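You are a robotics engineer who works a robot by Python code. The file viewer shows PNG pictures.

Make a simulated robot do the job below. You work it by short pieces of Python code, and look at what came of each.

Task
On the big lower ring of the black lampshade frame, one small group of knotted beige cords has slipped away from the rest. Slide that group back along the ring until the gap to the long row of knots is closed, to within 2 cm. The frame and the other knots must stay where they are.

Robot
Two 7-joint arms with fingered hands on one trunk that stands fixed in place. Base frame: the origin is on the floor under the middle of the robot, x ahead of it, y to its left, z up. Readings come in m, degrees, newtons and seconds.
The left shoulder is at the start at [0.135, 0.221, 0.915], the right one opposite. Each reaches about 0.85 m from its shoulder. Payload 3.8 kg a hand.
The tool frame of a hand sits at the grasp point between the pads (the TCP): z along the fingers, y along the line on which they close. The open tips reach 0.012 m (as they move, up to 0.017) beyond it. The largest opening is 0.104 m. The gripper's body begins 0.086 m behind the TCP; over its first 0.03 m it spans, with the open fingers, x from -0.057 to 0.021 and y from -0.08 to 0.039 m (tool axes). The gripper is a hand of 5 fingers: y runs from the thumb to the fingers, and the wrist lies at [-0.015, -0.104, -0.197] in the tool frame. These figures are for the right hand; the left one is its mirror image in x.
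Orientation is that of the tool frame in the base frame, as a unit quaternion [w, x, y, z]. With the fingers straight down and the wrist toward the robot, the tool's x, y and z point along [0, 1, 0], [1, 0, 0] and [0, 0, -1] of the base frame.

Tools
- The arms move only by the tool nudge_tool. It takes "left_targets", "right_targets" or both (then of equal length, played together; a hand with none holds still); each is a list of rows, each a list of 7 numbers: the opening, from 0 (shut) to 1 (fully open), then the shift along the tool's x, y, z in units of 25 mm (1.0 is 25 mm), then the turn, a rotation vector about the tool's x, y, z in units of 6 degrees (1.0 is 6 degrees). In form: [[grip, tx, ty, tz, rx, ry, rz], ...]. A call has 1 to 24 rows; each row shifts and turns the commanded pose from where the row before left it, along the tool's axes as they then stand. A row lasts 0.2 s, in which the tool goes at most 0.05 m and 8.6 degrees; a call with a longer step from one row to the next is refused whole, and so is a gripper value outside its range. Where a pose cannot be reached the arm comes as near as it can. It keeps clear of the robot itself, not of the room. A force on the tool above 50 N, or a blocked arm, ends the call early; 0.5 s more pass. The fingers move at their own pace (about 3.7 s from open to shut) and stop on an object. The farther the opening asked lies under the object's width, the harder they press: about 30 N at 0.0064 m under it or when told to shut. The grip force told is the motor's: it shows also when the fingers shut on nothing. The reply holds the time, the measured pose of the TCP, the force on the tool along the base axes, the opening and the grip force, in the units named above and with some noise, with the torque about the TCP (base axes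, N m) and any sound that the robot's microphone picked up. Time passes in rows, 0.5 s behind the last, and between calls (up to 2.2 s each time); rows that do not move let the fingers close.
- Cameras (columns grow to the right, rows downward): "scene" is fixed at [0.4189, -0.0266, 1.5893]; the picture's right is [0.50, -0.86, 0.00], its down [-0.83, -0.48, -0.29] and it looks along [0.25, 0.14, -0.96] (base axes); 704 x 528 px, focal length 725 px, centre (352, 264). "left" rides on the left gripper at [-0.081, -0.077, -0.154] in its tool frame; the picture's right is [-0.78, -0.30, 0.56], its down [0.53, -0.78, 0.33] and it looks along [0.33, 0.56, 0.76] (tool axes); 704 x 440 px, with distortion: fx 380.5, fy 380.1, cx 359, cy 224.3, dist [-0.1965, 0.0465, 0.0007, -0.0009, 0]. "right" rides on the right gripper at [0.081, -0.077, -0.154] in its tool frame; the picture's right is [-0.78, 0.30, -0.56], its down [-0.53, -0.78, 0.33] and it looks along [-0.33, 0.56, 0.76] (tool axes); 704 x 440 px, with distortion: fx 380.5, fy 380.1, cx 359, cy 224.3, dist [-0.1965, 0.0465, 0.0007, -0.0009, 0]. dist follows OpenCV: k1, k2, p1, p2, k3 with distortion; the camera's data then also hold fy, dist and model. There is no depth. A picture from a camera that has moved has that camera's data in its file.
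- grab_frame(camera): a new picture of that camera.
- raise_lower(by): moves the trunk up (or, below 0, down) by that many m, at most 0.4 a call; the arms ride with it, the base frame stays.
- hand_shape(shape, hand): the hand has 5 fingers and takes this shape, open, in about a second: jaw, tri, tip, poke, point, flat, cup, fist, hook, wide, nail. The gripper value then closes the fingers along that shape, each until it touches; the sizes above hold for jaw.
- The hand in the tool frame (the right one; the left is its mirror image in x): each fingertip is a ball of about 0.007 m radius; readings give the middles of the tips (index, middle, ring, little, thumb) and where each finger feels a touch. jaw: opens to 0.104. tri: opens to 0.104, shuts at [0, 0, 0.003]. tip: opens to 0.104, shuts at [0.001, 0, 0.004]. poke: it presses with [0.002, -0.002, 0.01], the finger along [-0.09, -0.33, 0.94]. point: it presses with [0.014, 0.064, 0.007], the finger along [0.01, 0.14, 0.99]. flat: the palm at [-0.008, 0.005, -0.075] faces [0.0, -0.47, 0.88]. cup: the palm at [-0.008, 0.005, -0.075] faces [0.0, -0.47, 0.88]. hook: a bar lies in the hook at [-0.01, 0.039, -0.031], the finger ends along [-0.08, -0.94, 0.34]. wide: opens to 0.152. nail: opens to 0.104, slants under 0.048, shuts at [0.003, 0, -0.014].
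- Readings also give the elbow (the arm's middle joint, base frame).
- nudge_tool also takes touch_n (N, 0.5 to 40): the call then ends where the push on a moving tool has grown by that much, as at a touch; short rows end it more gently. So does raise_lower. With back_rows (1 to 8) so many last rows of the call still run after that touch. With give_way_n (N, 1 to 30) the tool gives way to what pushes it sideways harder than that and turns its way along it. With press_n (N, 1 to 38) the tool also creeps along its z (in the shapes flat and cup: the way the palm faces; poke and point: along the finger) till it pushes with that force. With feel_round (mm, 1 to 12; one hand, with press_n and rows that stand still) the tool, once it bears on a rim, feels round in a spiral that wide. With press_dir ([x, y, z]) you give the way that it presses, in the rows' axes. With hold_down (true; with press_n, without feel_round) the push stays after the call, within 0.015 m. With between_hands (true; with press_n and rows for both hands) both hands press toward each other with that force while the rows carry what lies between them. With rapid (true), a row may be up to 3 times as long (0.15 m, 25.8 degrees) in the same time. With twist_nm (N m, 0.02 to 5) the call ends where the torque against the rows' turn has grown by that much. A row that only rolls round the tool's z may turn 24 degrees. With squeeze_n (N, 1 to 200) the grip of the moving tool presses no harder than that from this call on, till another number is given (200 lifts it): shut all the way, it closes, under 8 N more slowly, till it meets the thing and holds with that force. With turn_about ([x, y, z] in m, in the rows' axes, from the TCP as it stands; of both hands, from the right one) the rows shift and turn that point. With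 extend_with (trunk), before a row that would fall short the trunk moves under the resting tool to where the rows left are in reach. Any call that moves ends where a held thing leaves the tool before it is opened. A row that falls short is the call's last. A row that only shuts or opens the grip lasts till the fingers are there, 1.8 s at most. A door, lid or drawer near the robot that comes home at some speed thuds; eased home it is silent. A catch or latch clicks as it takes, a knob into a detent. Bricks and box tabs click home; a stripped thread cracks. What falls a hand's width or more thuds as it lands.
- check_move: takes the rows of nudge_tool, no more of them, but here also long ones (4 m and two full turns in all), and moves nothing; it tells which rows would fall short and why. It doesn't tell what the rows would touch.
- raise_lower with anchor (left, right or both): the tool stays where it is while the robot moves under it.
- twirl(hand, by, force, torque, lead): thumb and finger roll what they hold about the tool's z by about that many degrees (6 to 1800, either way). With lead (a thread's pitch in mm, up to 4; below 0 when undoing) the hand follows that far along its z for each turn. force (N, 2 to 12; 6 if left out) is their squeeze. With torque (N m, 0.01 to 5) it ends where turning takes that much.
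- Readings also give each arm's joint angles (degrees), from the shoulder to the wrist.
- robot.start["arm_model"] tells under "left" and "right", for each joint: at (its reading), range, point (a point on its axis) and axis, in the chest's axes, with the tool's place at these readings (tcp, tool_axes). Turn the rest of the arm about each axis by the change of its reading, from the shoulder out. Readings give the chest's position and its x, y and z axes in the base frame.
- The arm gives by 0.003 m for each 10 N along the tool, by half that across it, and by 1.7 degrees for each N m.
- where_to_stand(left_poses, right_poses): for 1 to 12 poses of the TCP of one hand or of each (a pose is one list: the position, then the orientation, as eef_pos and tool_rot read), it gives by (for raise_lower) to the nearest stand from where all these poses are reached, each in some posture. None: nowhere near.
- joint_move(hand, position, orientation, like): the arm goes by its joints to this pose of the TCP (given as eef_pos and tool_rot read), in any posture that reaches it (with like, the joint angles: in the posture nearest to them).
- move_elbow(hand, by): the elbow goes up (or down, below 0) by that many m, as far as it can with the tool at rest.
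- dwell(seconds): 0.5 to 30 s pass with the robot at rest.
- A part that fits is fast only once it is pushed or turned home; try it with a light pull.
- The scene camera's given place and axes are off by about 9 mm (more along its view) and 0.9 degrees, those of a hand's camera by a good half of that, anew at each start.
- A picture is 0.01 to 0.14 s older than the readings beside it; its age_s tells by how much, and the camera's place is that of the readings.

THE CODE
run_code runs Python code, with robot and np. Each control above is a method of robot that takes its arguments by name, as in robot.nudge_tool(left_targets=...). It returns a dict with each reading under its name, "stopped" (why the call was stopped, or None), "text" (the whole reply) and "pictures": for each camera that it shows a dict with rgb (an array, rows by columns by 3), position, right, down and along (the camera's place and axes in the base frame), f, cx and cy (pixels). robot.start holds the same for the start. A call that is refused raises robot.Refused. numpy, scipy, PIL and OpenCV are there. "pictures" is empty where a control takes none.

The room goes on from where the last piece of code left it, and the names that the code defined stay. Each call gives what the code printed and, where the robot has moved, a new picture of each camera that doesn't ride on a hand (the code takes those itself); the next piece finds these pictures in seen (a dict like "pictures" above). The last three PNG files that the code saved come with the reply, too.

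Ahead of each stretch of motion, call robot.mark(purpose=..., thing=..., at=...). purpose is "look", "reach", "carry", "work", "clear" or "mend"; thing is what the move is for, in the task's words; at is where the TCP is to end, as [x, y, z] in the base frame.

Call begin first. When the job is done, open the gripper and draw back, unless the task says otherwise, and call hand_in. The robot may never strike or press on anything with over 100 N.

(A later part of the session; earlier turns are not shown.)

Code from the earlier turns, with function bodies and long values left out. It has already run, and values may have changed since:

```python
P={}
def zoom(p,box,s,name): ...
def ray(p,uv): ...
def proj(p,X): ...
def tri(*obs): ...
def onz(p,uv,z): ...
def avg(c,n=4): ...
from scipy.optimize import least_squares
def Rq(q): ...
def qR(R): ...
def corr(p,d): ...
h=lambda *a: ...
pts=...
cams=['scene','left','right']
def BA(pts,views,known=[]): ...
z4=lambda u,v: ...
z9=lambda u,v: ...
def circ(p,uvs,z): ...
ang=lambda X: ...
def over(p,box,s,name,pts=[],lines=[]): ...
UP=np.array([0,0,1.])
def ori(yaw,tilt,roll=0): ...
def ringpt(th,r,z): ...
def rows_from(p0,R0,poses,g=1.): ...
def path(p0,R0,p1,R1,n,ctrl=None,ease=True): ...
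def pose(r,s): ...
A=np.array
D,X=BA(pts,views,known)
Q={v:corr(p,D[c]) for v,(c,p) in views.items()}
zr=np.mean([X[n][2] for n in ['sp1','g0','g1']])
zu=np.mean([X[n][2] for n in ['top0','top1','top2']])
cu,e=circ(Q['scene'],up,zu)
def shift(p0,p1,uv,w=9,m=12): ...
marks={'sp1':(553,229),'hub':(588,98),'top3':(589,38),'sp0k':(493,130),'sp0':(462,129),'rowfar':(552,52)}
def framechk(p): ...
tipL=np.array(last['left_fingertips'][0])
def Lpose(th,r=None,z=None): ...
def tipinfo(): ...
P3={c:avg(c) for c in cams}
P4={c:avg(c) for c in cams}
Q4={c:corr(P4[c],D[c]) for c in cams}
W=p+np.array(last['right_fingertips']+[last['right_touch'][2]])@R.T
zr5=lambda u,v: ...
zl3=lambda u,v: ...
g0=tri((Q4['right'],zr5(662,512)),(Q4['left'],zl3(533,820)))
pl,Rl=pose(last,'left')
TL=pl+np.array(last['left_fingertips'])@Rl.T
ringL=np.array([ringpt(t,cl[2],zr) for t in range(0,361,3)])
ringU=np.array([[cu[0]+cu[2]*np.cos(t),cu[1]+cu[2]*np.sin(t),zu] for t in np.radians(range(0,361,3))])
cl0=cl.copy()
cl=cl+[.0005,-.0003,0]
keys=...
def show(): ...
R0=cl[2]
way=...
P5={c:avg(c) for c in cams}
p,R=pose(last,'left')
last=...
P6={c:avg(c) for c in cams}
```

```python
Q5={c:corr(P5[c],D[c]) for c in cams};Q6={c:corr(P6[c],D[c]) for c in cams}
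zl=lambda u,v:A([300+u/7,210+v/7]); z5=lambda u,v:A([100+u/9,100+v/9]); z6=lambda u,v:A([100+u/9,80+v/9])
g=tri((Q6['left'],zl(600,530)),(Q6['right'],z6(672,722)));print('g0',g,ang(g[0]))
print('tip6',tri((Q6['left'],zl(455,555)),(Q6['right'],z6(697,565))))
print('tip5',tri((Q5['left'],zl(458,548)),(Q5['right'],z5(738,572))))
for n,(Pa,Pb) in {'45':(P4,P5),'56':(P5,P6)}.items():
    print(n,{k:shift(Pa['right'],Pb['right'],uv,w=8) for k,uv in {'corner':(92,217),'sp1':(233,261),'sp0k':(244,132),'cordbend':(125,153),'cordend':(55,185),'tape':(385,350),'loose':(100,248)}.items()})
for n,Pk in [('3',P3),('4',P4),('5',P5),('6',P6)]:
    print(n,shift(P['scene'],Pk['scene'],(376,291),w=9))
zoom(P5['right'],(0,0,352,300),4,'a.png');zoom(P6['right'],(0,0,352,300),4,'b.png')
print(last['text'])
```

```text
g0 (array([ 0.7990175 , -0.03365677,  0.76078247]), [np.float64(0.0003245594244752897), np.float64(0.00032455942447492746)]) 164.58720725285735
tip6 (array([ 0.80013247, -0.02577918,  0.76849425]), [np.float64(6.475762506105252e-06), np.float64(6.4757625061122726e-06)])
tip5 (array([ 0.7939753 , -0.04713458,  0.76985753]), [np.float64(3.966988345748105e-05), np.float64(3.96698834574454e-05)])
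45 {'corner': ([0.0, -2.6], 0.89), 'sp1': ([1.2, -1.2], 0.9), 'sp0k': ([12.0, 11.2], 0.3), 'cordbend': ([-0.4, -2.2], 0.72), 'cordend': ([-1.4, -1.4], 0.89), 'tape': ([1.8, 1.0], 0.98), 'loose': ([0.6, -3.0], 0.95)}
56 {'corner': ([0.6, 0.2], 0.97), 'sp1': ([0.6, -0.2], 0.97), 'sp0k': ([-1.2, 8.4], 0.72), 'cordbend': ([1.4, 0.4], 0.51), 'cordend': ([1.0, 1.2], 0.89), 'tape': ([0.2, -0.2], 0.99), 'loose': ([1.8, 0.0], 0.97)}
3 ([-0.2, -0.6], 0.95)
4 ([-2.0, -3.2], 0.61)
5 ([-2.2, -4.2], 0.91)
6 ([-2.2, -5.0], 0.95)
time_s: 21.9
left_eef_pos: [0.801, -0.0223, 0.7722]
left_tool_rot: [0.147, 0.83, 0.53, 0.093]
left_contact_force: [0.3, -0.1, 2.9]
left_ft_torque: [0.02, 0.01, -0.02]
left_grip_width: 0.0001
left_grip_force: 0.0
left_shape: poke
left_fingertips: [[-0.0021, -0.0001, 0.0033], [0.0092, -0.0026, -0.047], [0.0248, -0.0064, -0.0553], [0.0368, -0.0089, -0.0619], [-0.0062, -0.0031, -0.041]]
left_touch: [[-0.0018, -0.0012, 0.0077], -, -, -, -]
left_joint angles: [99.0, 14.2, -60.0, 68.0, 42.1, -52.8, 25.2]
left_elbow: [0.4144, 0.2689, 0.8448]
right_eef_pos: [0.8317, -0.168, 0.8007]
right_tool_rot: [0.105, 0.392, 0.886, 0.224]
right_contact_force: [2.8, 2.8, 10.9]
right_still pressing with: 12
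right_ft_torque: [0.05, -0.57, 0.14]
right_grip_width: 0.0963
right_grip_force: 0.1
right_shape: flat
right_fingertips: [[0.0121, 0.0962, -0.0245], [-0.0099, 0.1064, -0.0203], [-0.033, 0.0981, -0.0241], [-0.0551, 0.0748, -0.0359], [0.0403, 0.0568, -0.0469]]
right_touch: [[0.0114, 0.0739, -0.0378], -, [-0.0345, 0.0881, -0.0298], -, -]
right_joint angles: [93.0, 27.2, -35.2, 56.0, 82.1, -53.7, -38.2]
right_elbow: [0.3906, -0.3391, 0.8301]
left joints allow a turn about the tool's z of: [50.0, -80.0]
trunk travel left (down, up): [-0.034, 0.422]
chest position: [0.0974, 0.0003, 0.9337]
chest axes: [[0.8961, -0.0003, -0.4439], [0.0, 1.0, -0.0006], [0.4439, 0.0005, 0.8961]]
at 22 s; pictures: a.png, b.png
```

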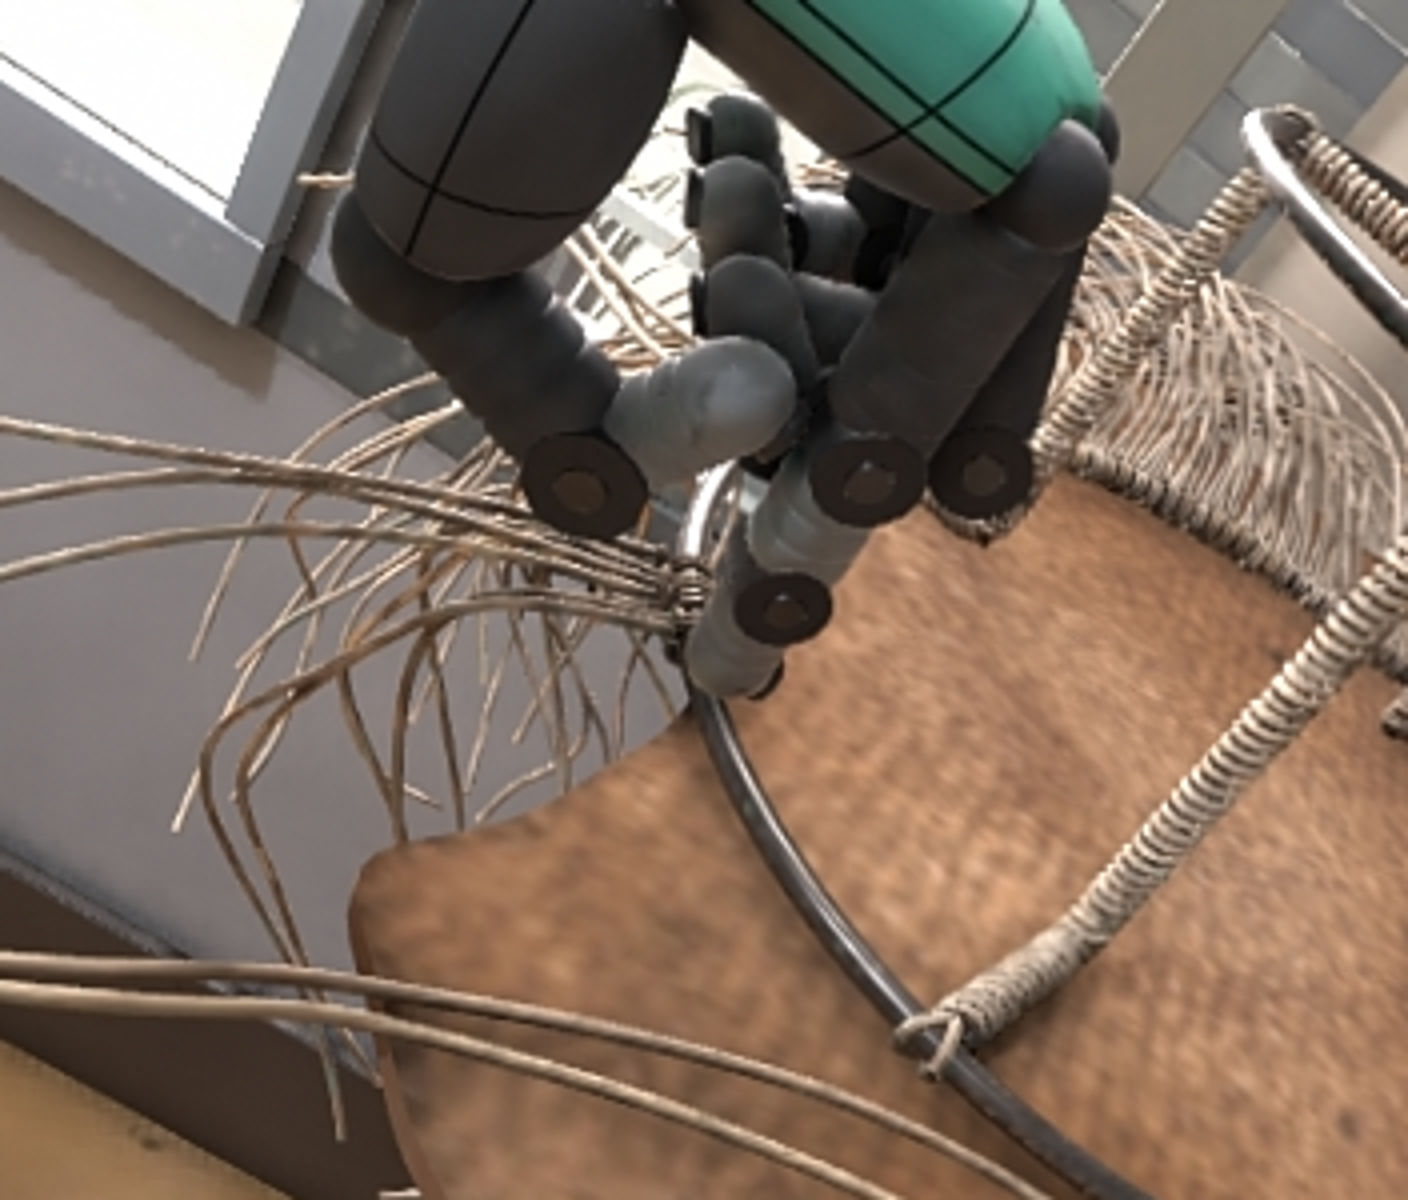

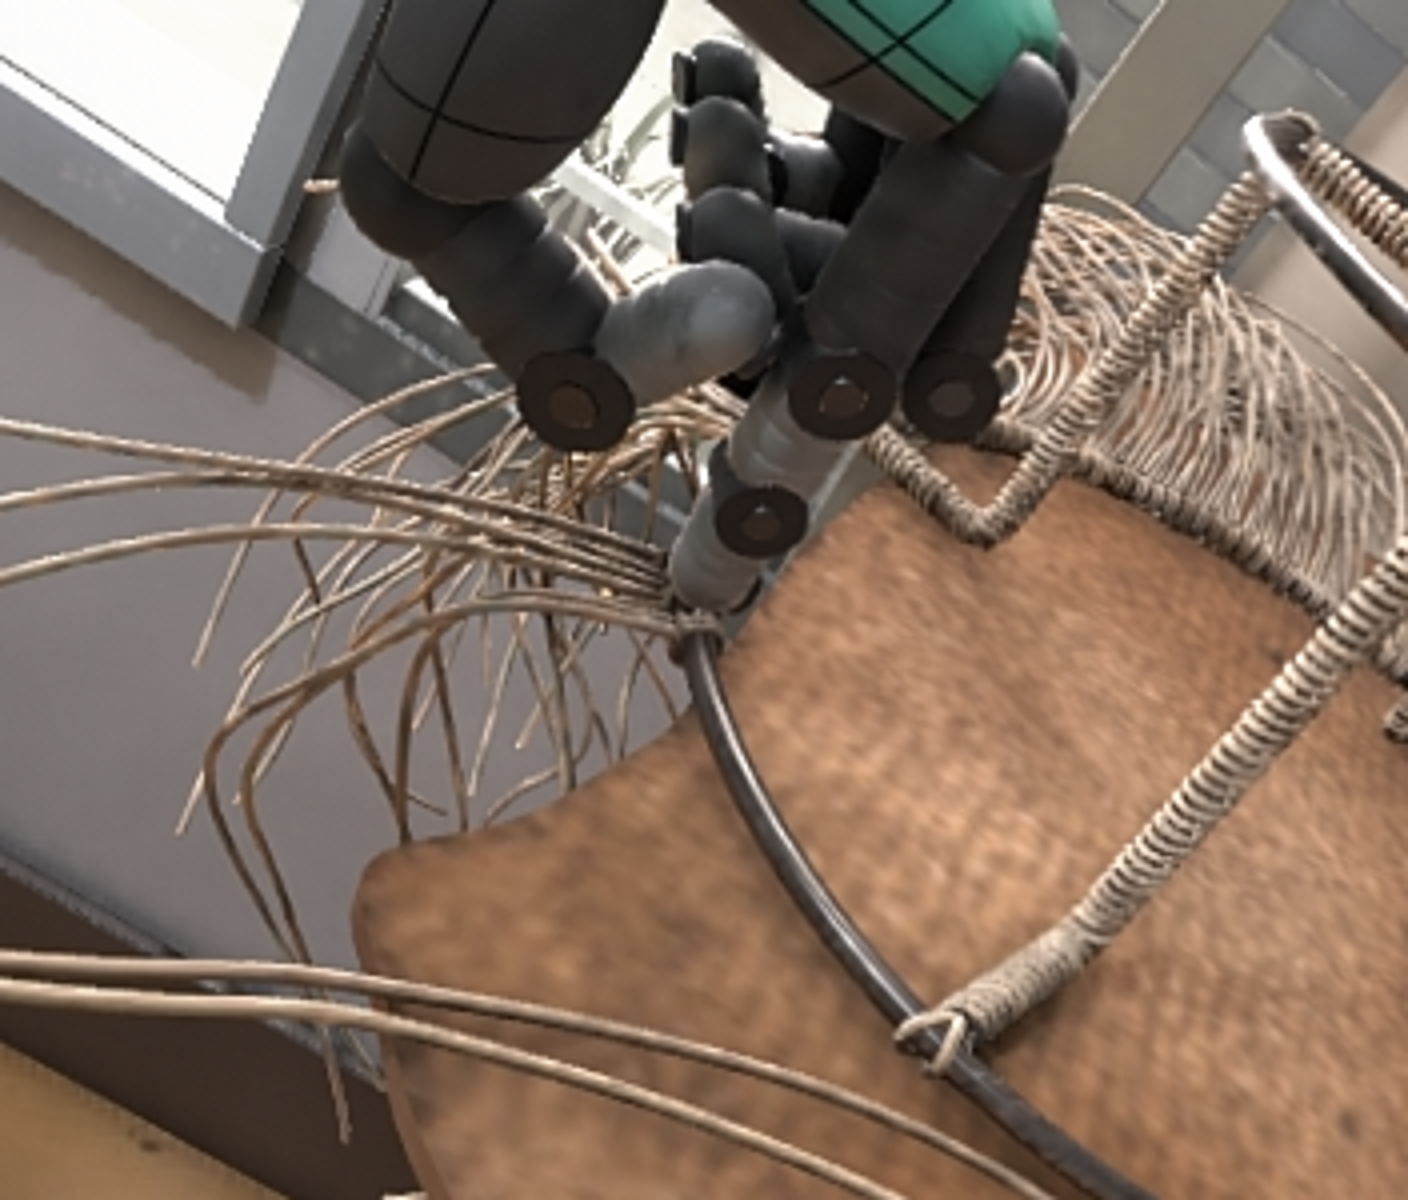

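```python
cl=cl0+[.00135,-.0005,0]
p,R=pose(last,'left');t0=p+R@tipL;th0=ang(t0);zz=t0[2];print(th0)
robot.mark(purpose='work',thing='small group of knotted beige cords (slide along the lower ring)',at=Lpose(139.5,R0,zz)[0].tolist())
way=[(p,R)]*4+[Lpose(th0-d,R0-.0005,zz) for d in [1,2,3,4]]
last=robot.nudge_tool(left_targets=rows_from(p,R,way),press_n=9,press_dir=(R.T@-UP).tolist());show();print(last['left_eef_pos'])
P7={c:avg(c) for c in cams}
zoom(P7['left'],(300,210,460,370),7,'l.png');zoom(P7['right'],(100,80,240,200),9,'r.png')
framechk(P7['scene'])
```

```text
160.78883597089992
{'stopped': None, 'left_contact_force': [-2.3, -1.3, 9.2], 'left_touch': [[-0.0016, 0.0002, 0.0076], None, None, None, None], 'right_eef_pos': [0.8316, -0.1696, 0.8004], 'right_contact_force': [2.7, 1.3, 11.6], 'right_touch': [[0.0116, 0.0738, -0.0373], None, [-0.0327, 0.0874, -0.0307], None, None], 'right_still pressing with': 12} [-0.0017, 0.0011, 0.0027]
tip [ 0.804  -0.0203  0.7675] th 158.1 dr -0.0011 dz 0.0062
[0.8029, -0.0179, 0.7696]
{'sp1': ([-1.2, -0.8], 0.82), 'hub': ([2.4, 0.0], 0.84), 'top3': ([5.0, 0.0], 0.86), 'sp0k': ([2.0, -2.0], 0.82), 'sp0': ([2.6, -3.4], 0.72), 'rowfar': ([5.0, -0.6], 0.63)}
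at 24 s; pictures: scene, l.png, r.png
```

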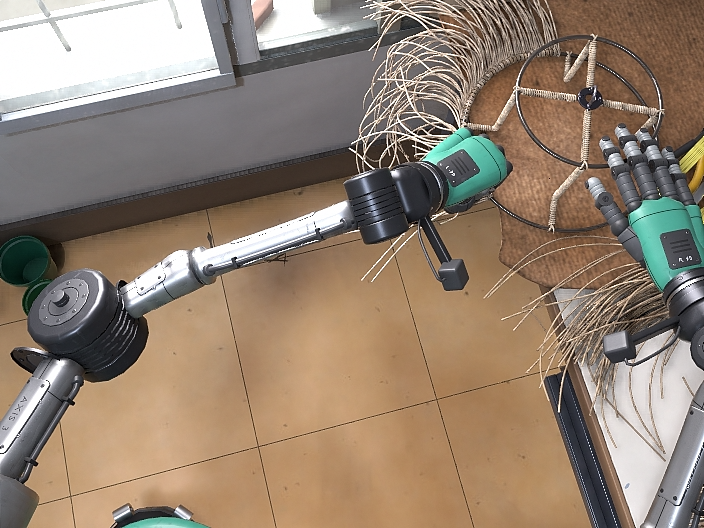

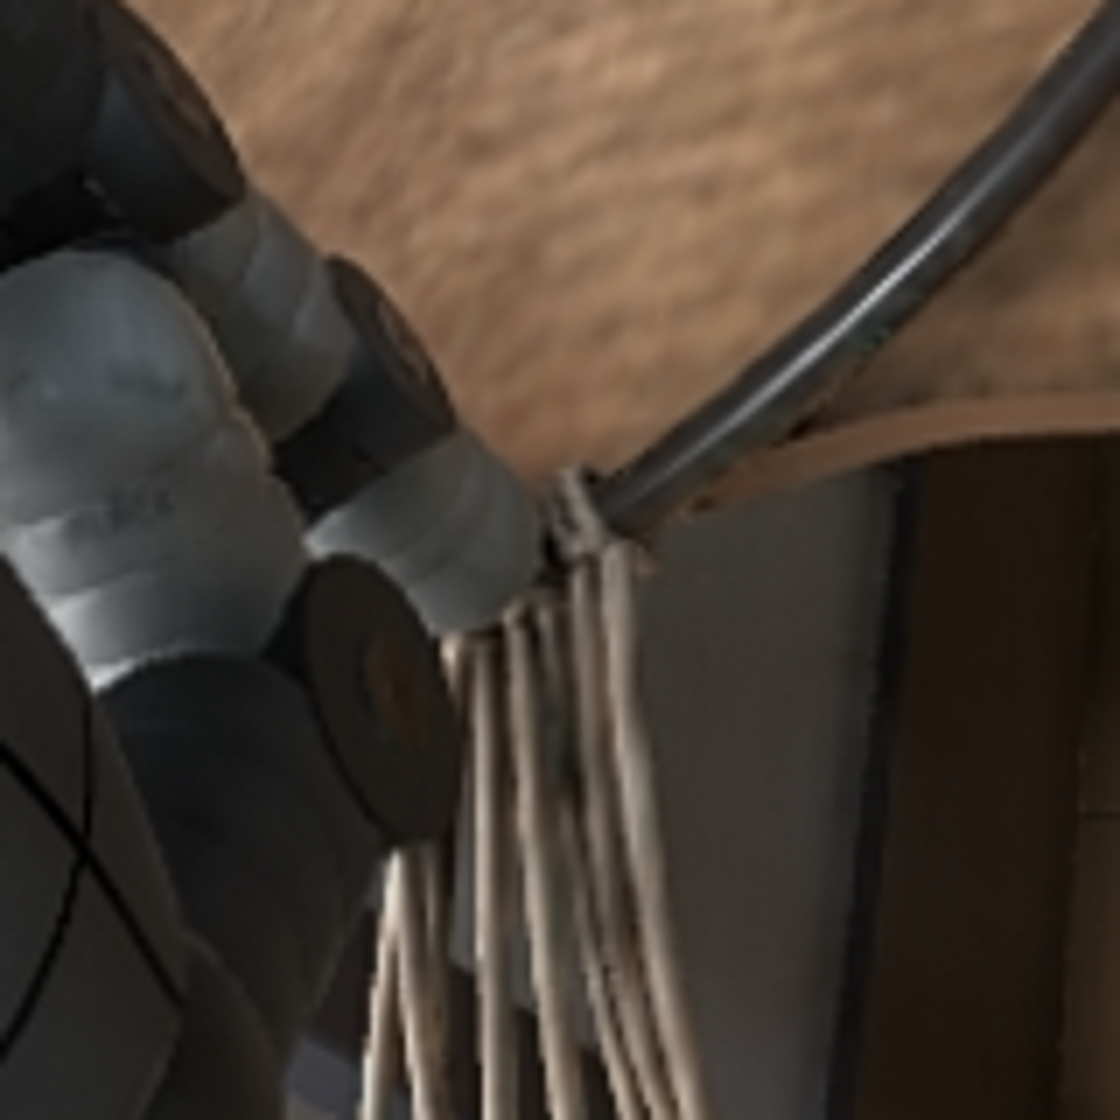

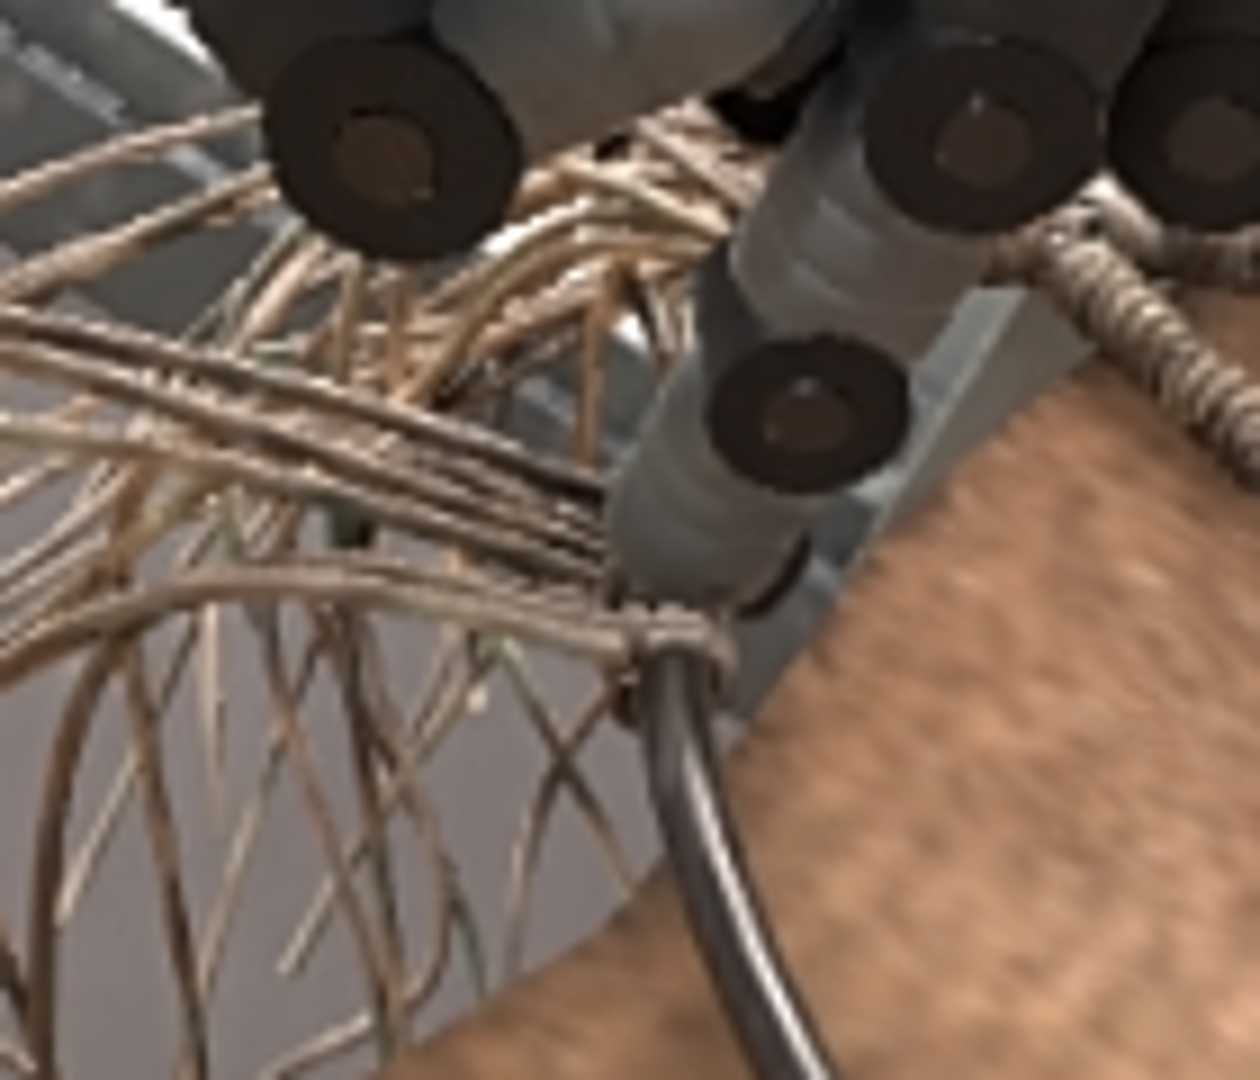

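```python
mz={'sp1':zr,'hub':zu,'top3':zu,'sp0k':zr+.002,'top0':zu,'top2':zu}
mk=dict(marks);mk['top0']=(514,92);mk['top2']=(657,109)
def framepose(ps,use=('sp1','hub','top3','top0')):
    a=np.array([onz(Q['scene'],mk[k],mz[k])[:2] for k in use]);sh=[shift(P['scene'],ps,mk[k]) for k in use]
    b=np.array([onz(Q['scene'],A(mk[k])+s[0],mz[k])[:2] for k,s in zip(use,sh)])
    def f(x):
        c,s=np.cos(x[2]),np.sin(x[2]);return ((a-cl0[:2])@A([[c,s],[-s,c]])+cl0[:2]+x[:2]-b).ravel()
    s=least_squares(f,[0,0,0]);print('frame shift mm',(s.x[:2]*1000).round(1),'rot',np.degrees(s.x[2]).round(2),'res',np.abs(s.fun).max().round(4),[q[1] for q in sh]);return s.x[:2],np.degrees(s.x[2])
for Pk in (P4,P5,P6,P7): dc,rot=framepose(Pk['scene'])
cl=cl0+[*dc,0]
Q7={c:corr(P7[c],D[c]) for c in cams}
g=tri((Q7['left'],zl(600,518)),(Q7['right'],z6(677,668)));print('g0',g,ang(g[0]),'in frame',ang(g[0])-rot)
for Pk in (P6,P7):
    s=shift(P['scene'],Pk['scene'],(376,291),m=25);print(s,ang(onz(Q['scene'],A([376,291])+s[0],.648)))
W=onz(Q['scene'],A([376,291]),.648);print(np.degrees(np.arctan2(W[1]-cl0[1],W[0]-cl0[0])))
print(P6['left']['position'],P7['left']['position']);tipinfo()
```

```text
frame shift mm [ 0.7 -0.7] rot -1.07 res 0.0002 [0.85, 0.87, 0.89, 0.88]
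frame shift mm [ 1.  -1.3] rot -1.36 res 0.0002 [0.85, 0.85, 0.84, 0.86]
frame shift mm [ 1.2 -1.4] rot -1.48 res 0.0001 [0.84, 0.85, 0.9, 0.84]
frame shift mm [ 1.7 -2.5] rot -2.02 res 0.0004 [0.82, 0.84, 0.86, 0.84]
g0 (array([ 0.80221411, -0.02799332,  0.76102225]), [np.float64(0.0002577313011783455), np.float64(0.00025773130117830823)]) 160.91066482732018 in frame 162.93246390345743
([-2.2, -5.0], 0.95) 155.80587271456073
([-8.4, -14.8], 0.78) 152.61358072997106
157.5764509789405
[ 0.6523 -0.0441  0.8902] [ 0.6541 -0.0369  0.8893]
tip [ 0.804  -0.0203  0.7675] th 157.4 dr 0.0 dz 0.0062
at 24 s; pictures: none, as the robot has not moved
```

```python
def slide(th,dth,n,out=0.,N=9):
    p,R=pose(last,'left');a=ringpt(th,R0,0)
    way=[(p+ringpt(th-dth*i/n,R0+out*i/n,0)-a,R) for i in range(1,n+1)]
    return robot.nudge_tool(left_targets=rows_from(p,R,way),press_n=N,press_dir=(R.T@-UP).tolist())
last=slide(156.3,11,8,out=.0015);show();print(last['left_eef_pos'])
P8={c:avg(c) for c in cams}
zoom(P8['left'],(300,210,460,370),7,'l.png');zoom(P8['right'],(100,80,240,200),9,'r.png')
dc,rot=framepose(P8['scene']);cl=cl0+[*dc,0];print(P8['left']['position']-P7['left']['position'])
```

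```text
{'stopped': None, 'left_contact_force': [-0.3, -2.5, 10.2], 'left_touch': [[0.0007, 0.0021, 0.0089], None, None, None, None], 'right_eef_pos': [0.8315, -0.1699, 0.8003], 'right_contact_force': [1.3, 2.1, 10.6], 'right_touch': [None, None, [-0.0331, 0.0874, -0.0301], None, None], 'right_still pressing with': 12} [-0.0021, 0.002, 0.0033]
tip [0.8165 0.0016 0.7677] th 145.9 dr -0.0006 dz 0.0064
[0.8146, 0.0048, 0.7701]
frame shift mm [ 1.3 -2.1] rot -2.02 res 0.0003 [0.79, 0.83, 0.86, 0.88]
[ 0.011   0.0211 -0.0012]
at 26 s; pictures: scene, l.png, r.png
```

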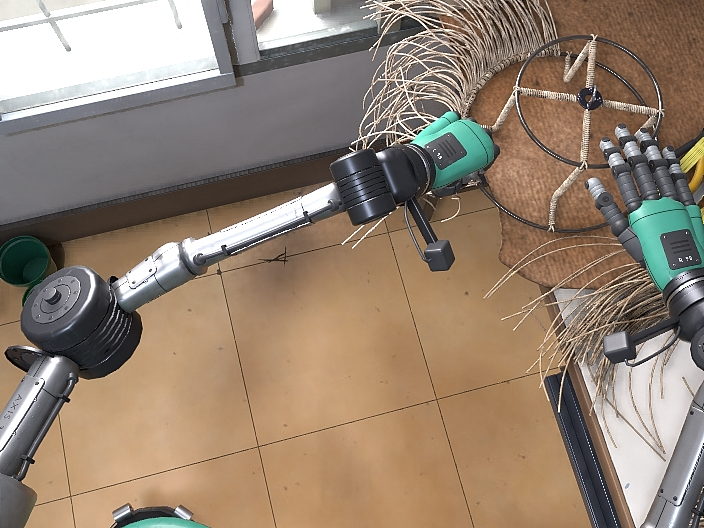

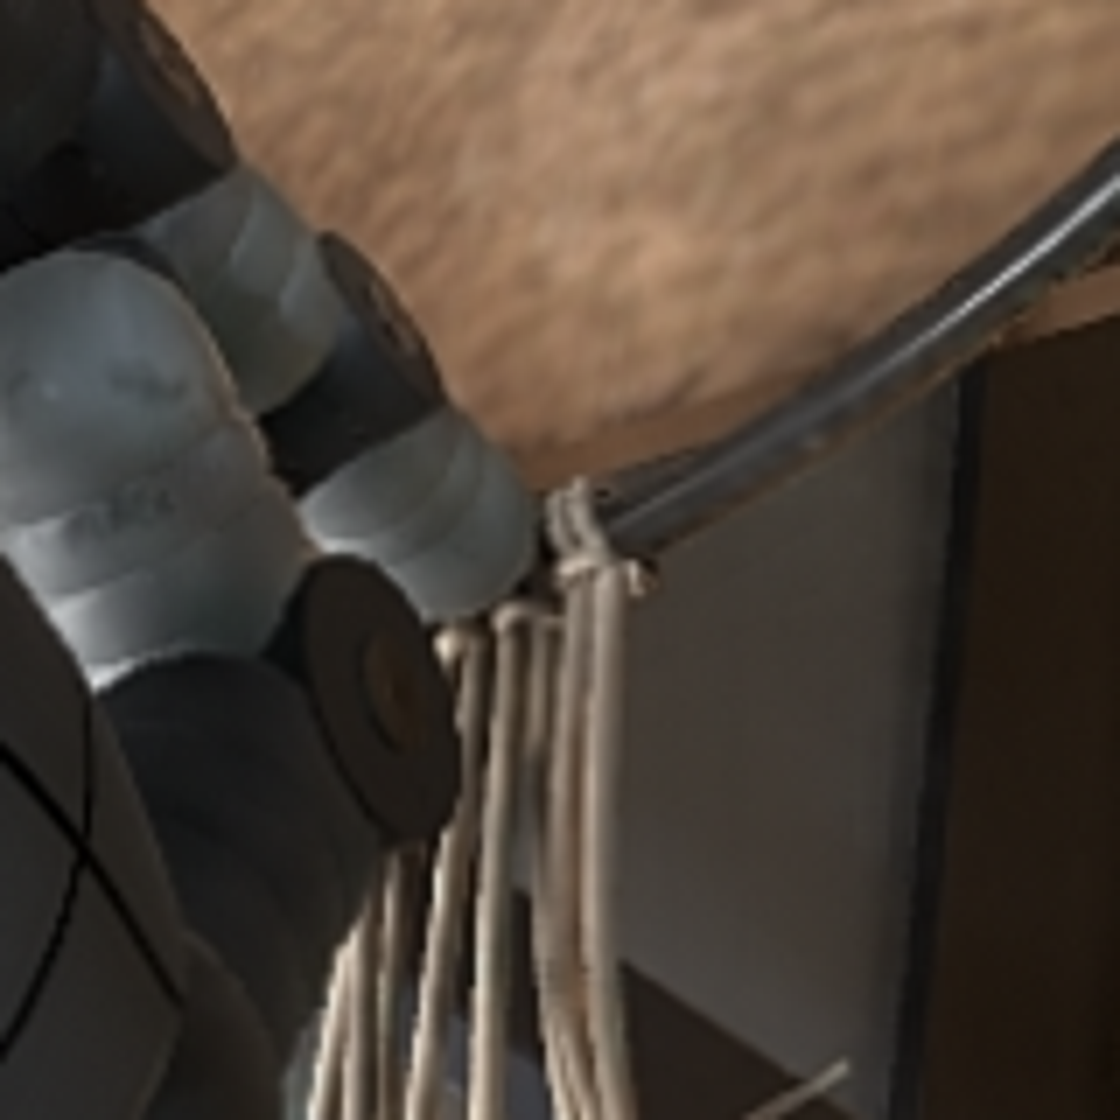

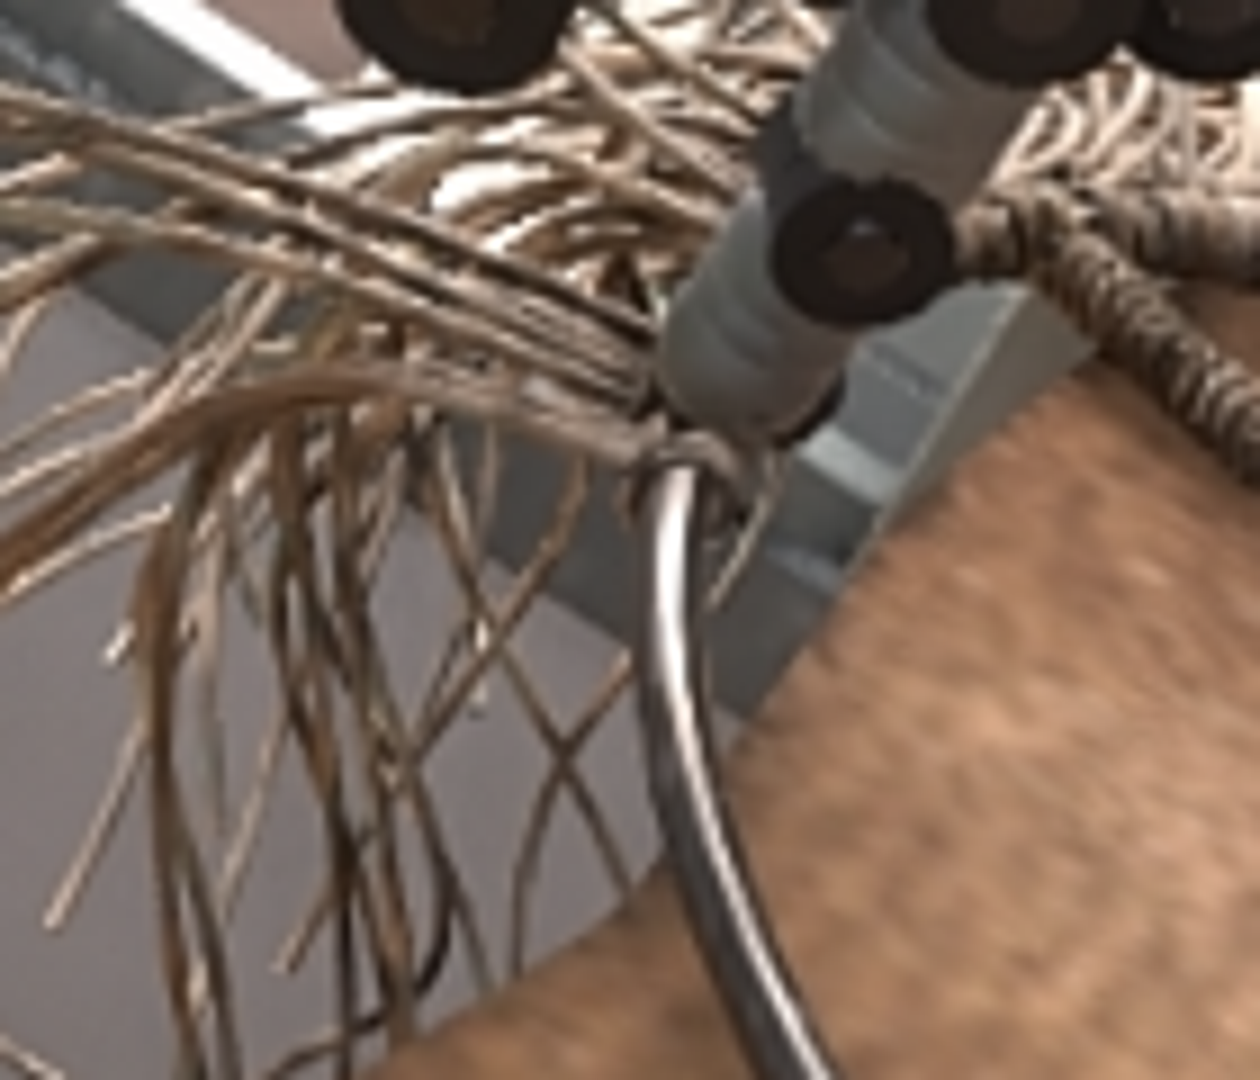

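```python
Q8={c:corr(P8[c],D[c]) for c in cams}
g=tri((Q8['left'],zl(600,535)),(Q8['right'],z6(682,482)));a0=ang(g[0]);left=a0-rot-9.57-134.83
print('g0',g,a0,'gap deg',left,'mm',np.radians(left)*R0*1000)
d=float(np.clip(left-.5,6,8.3))
last=slide(a0-4.8,d,6,out=0.0);show();print(last['left_eef_pos'])
P9={c:avg(c) for c in cams}
zoom(P9['left'],(300,210,460,370),7,'l.png');zoom(P9['right'],(100,60,240,180),9,'r.png')
dc,rot=framepose(P9['scene']);cl=cl0+[*dc,0];print(P9['left']['position']-P8['left']['position'])
```

```text
g0 (array([ 0.81124603, -0.00586717,  0.7608006 ]), [np.float64(1.1576336930736551e-05), np.float64(1.1576336930569566e-05)]) 150.07850443973558 gap deg 7.693869854203456 mm 17.02018890720428
{'stopped': None, 'left_contact_force': [0.2, -2.6, 8.3], 'left_touch': [[0.0006, 0.0006, 0.0092], None, None, None, None], 'right_eef_pos': [0.8306, -0.1693, 0.8005], 'right_contact_force': [1.9, 2.3, 12.0], 'right_touch': [[0.0111, 0.0733, -0.0378], None, [-0.0329, 0.0877, -0.0294], None, None], 'right_still pressing with': 12} [-0.0014, -0.0006, 0.0022]
tip [0.8239 0.0164 0.7697] th 138.6 dr 0.0021 dz 0.0085
[0.8243, 0.0178, 0.772]
frame shift mm [ 1.2 -1.9] rot -2.06 res 0.0002 [0.78, 0.86, 0.84, 0.84]
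[1.03e-02 1.28e-02 1.00e-04]
at 28 s; pictures: scene, l.png, r.png
```

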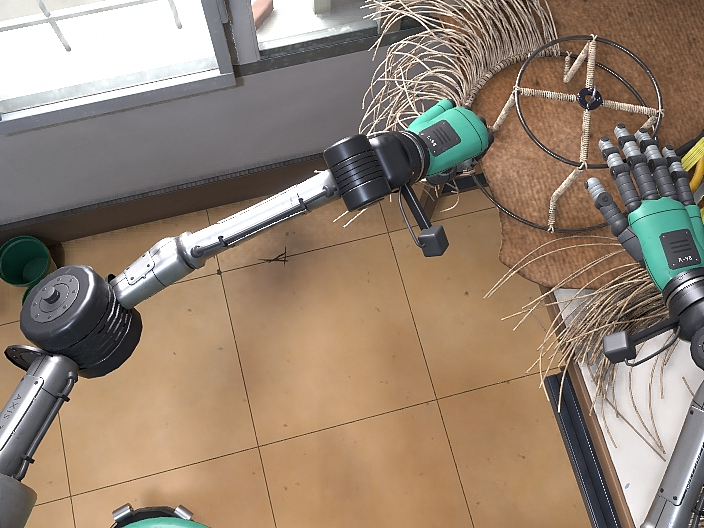

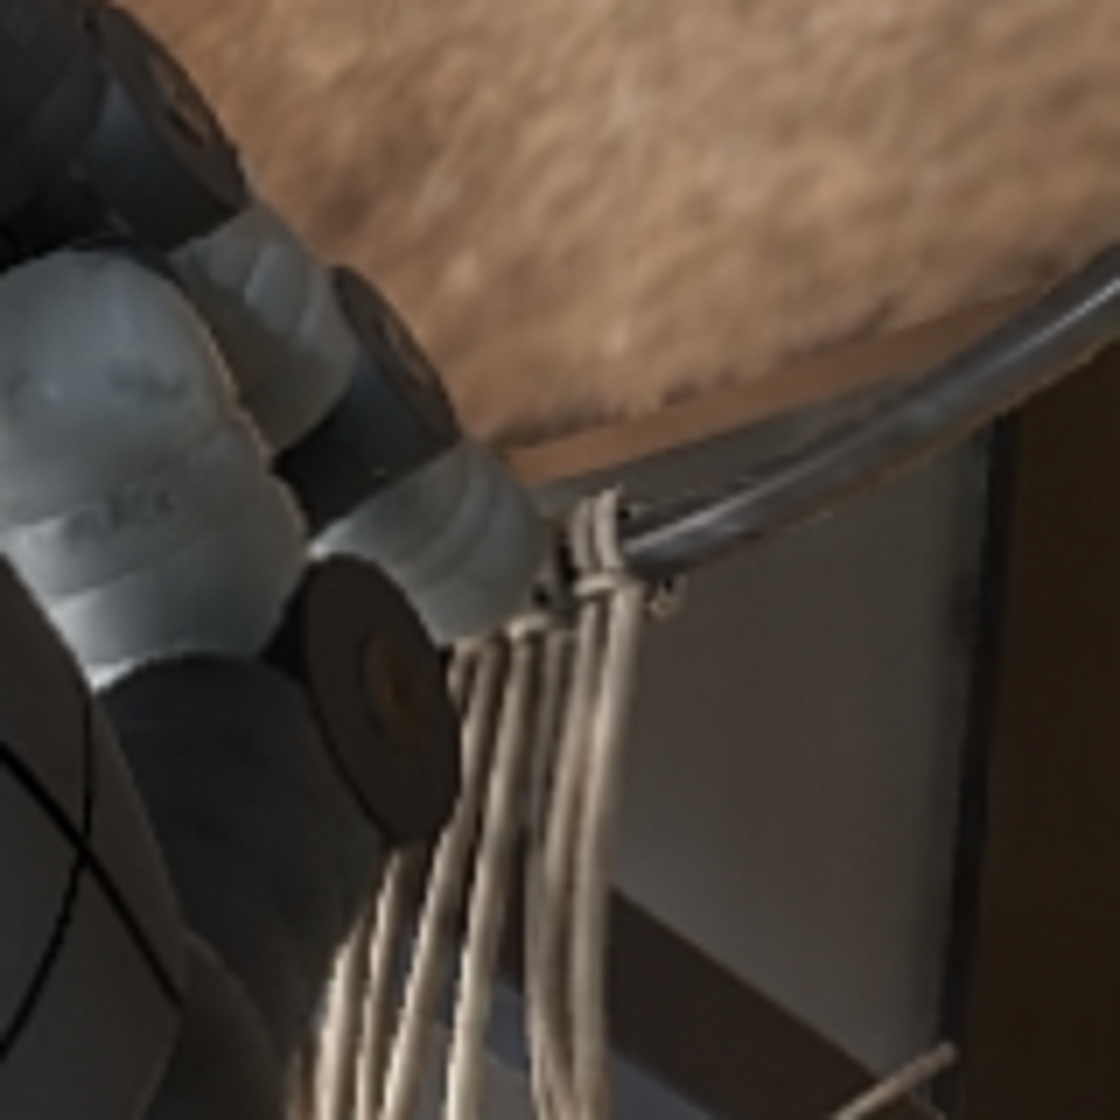

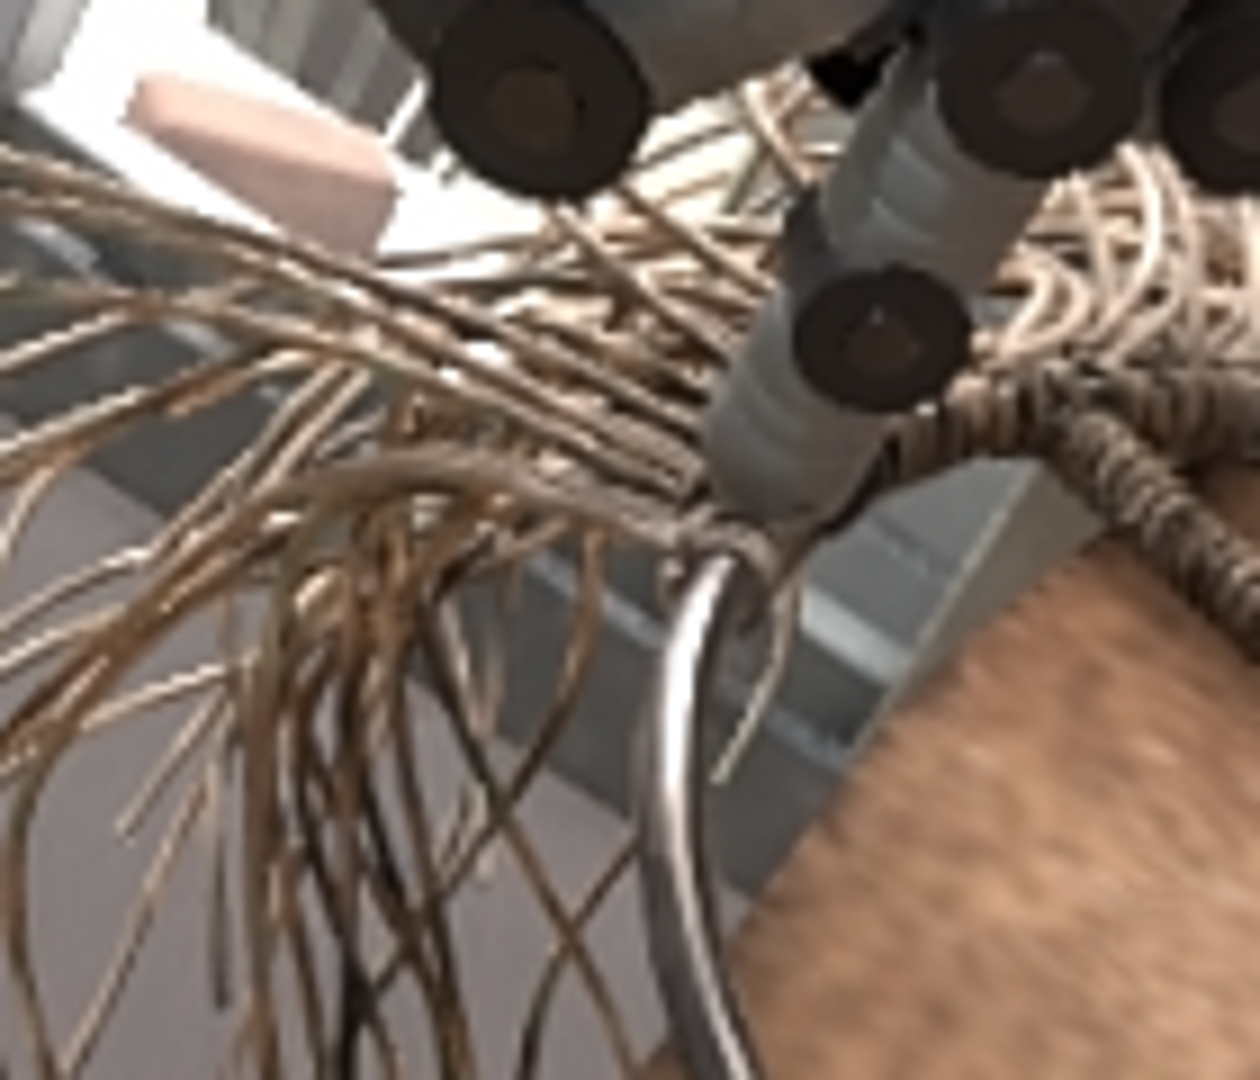

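```python
Q9={c:corr(P9[c],D[c]) for c in cams}
g=tri((Q9['left'],zl(622,552)),(Q9['right'],A([100+724/9,60+572/9])));a0=ang(g[0]);left=a0-rot-9.57-134.83
gap=np.radians(left)*R0*1000;print('g0',g,a0,'gap mm',gap)
if gap<5:
    p,R=pose(last,'left');end=A([.66,.17,.89])
    robot.mark(purpose='clear',thing='small group of knotted beige cords',at=end.tolist())
    p1=p+.016*UP
    way=[(p+.005*UP,R),(p1,R)]
    c=p1+A([-.01,.01,.09])
    for s in [.1,.22,.35,.48,.6,.71,.81,.9,.96,1.]: way.append(((1-s)**2*p1+2*s*(1-s)*c+s*s*end,R))
    last=robot.nudge_tool(left_targets=rows_from(p,R,way));show()
    PA={c:avg(c) for c in cams}
    zoom(PA['scene'],(420,100,580,240),8,'s.png');zoom(PA['right'],(100,60,240,180),9,'r.png');zoom(PA['left'],(0,0,704,440),2,'l.png')
    dc,rot=framepose(PA['scene'])
```

```text
g0 (array([0.81835975, 0.00630077, 0.76129055]), [np.float64(0.00010139932333349149), np.float64(0.00010139932333347223)]) 143.7532046714612 gap mm 3.134794601693486
{'stopped': None, 'left_contact_force': [-0.5, -0.8, 0.6], 'right_eef_pos': [0.8322, -0.169, 0.7977], 'right_contact_force': [-0.2, 2.2, 9.3], 'right_touch': [[0.0111, 0.0741, -0.0402], [-0.0114, 0.0771, -0.0371], [-0.0333, 0.0887, -0.0316], None, None], 'right_still pressing with': 12} [-0.0022, -0.0037, 0.0027]
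tip [0.6592 0.169  0.8798] th 137.7 dr 0.2264 dz 0.1185
frame shift mm [ 1.  -2.6] rot -2.34 res 0.0003 [0.85, 0.85, 0.85, 0.83]
at 31 s; pictures: scene, s.png, r.png, l.png
```

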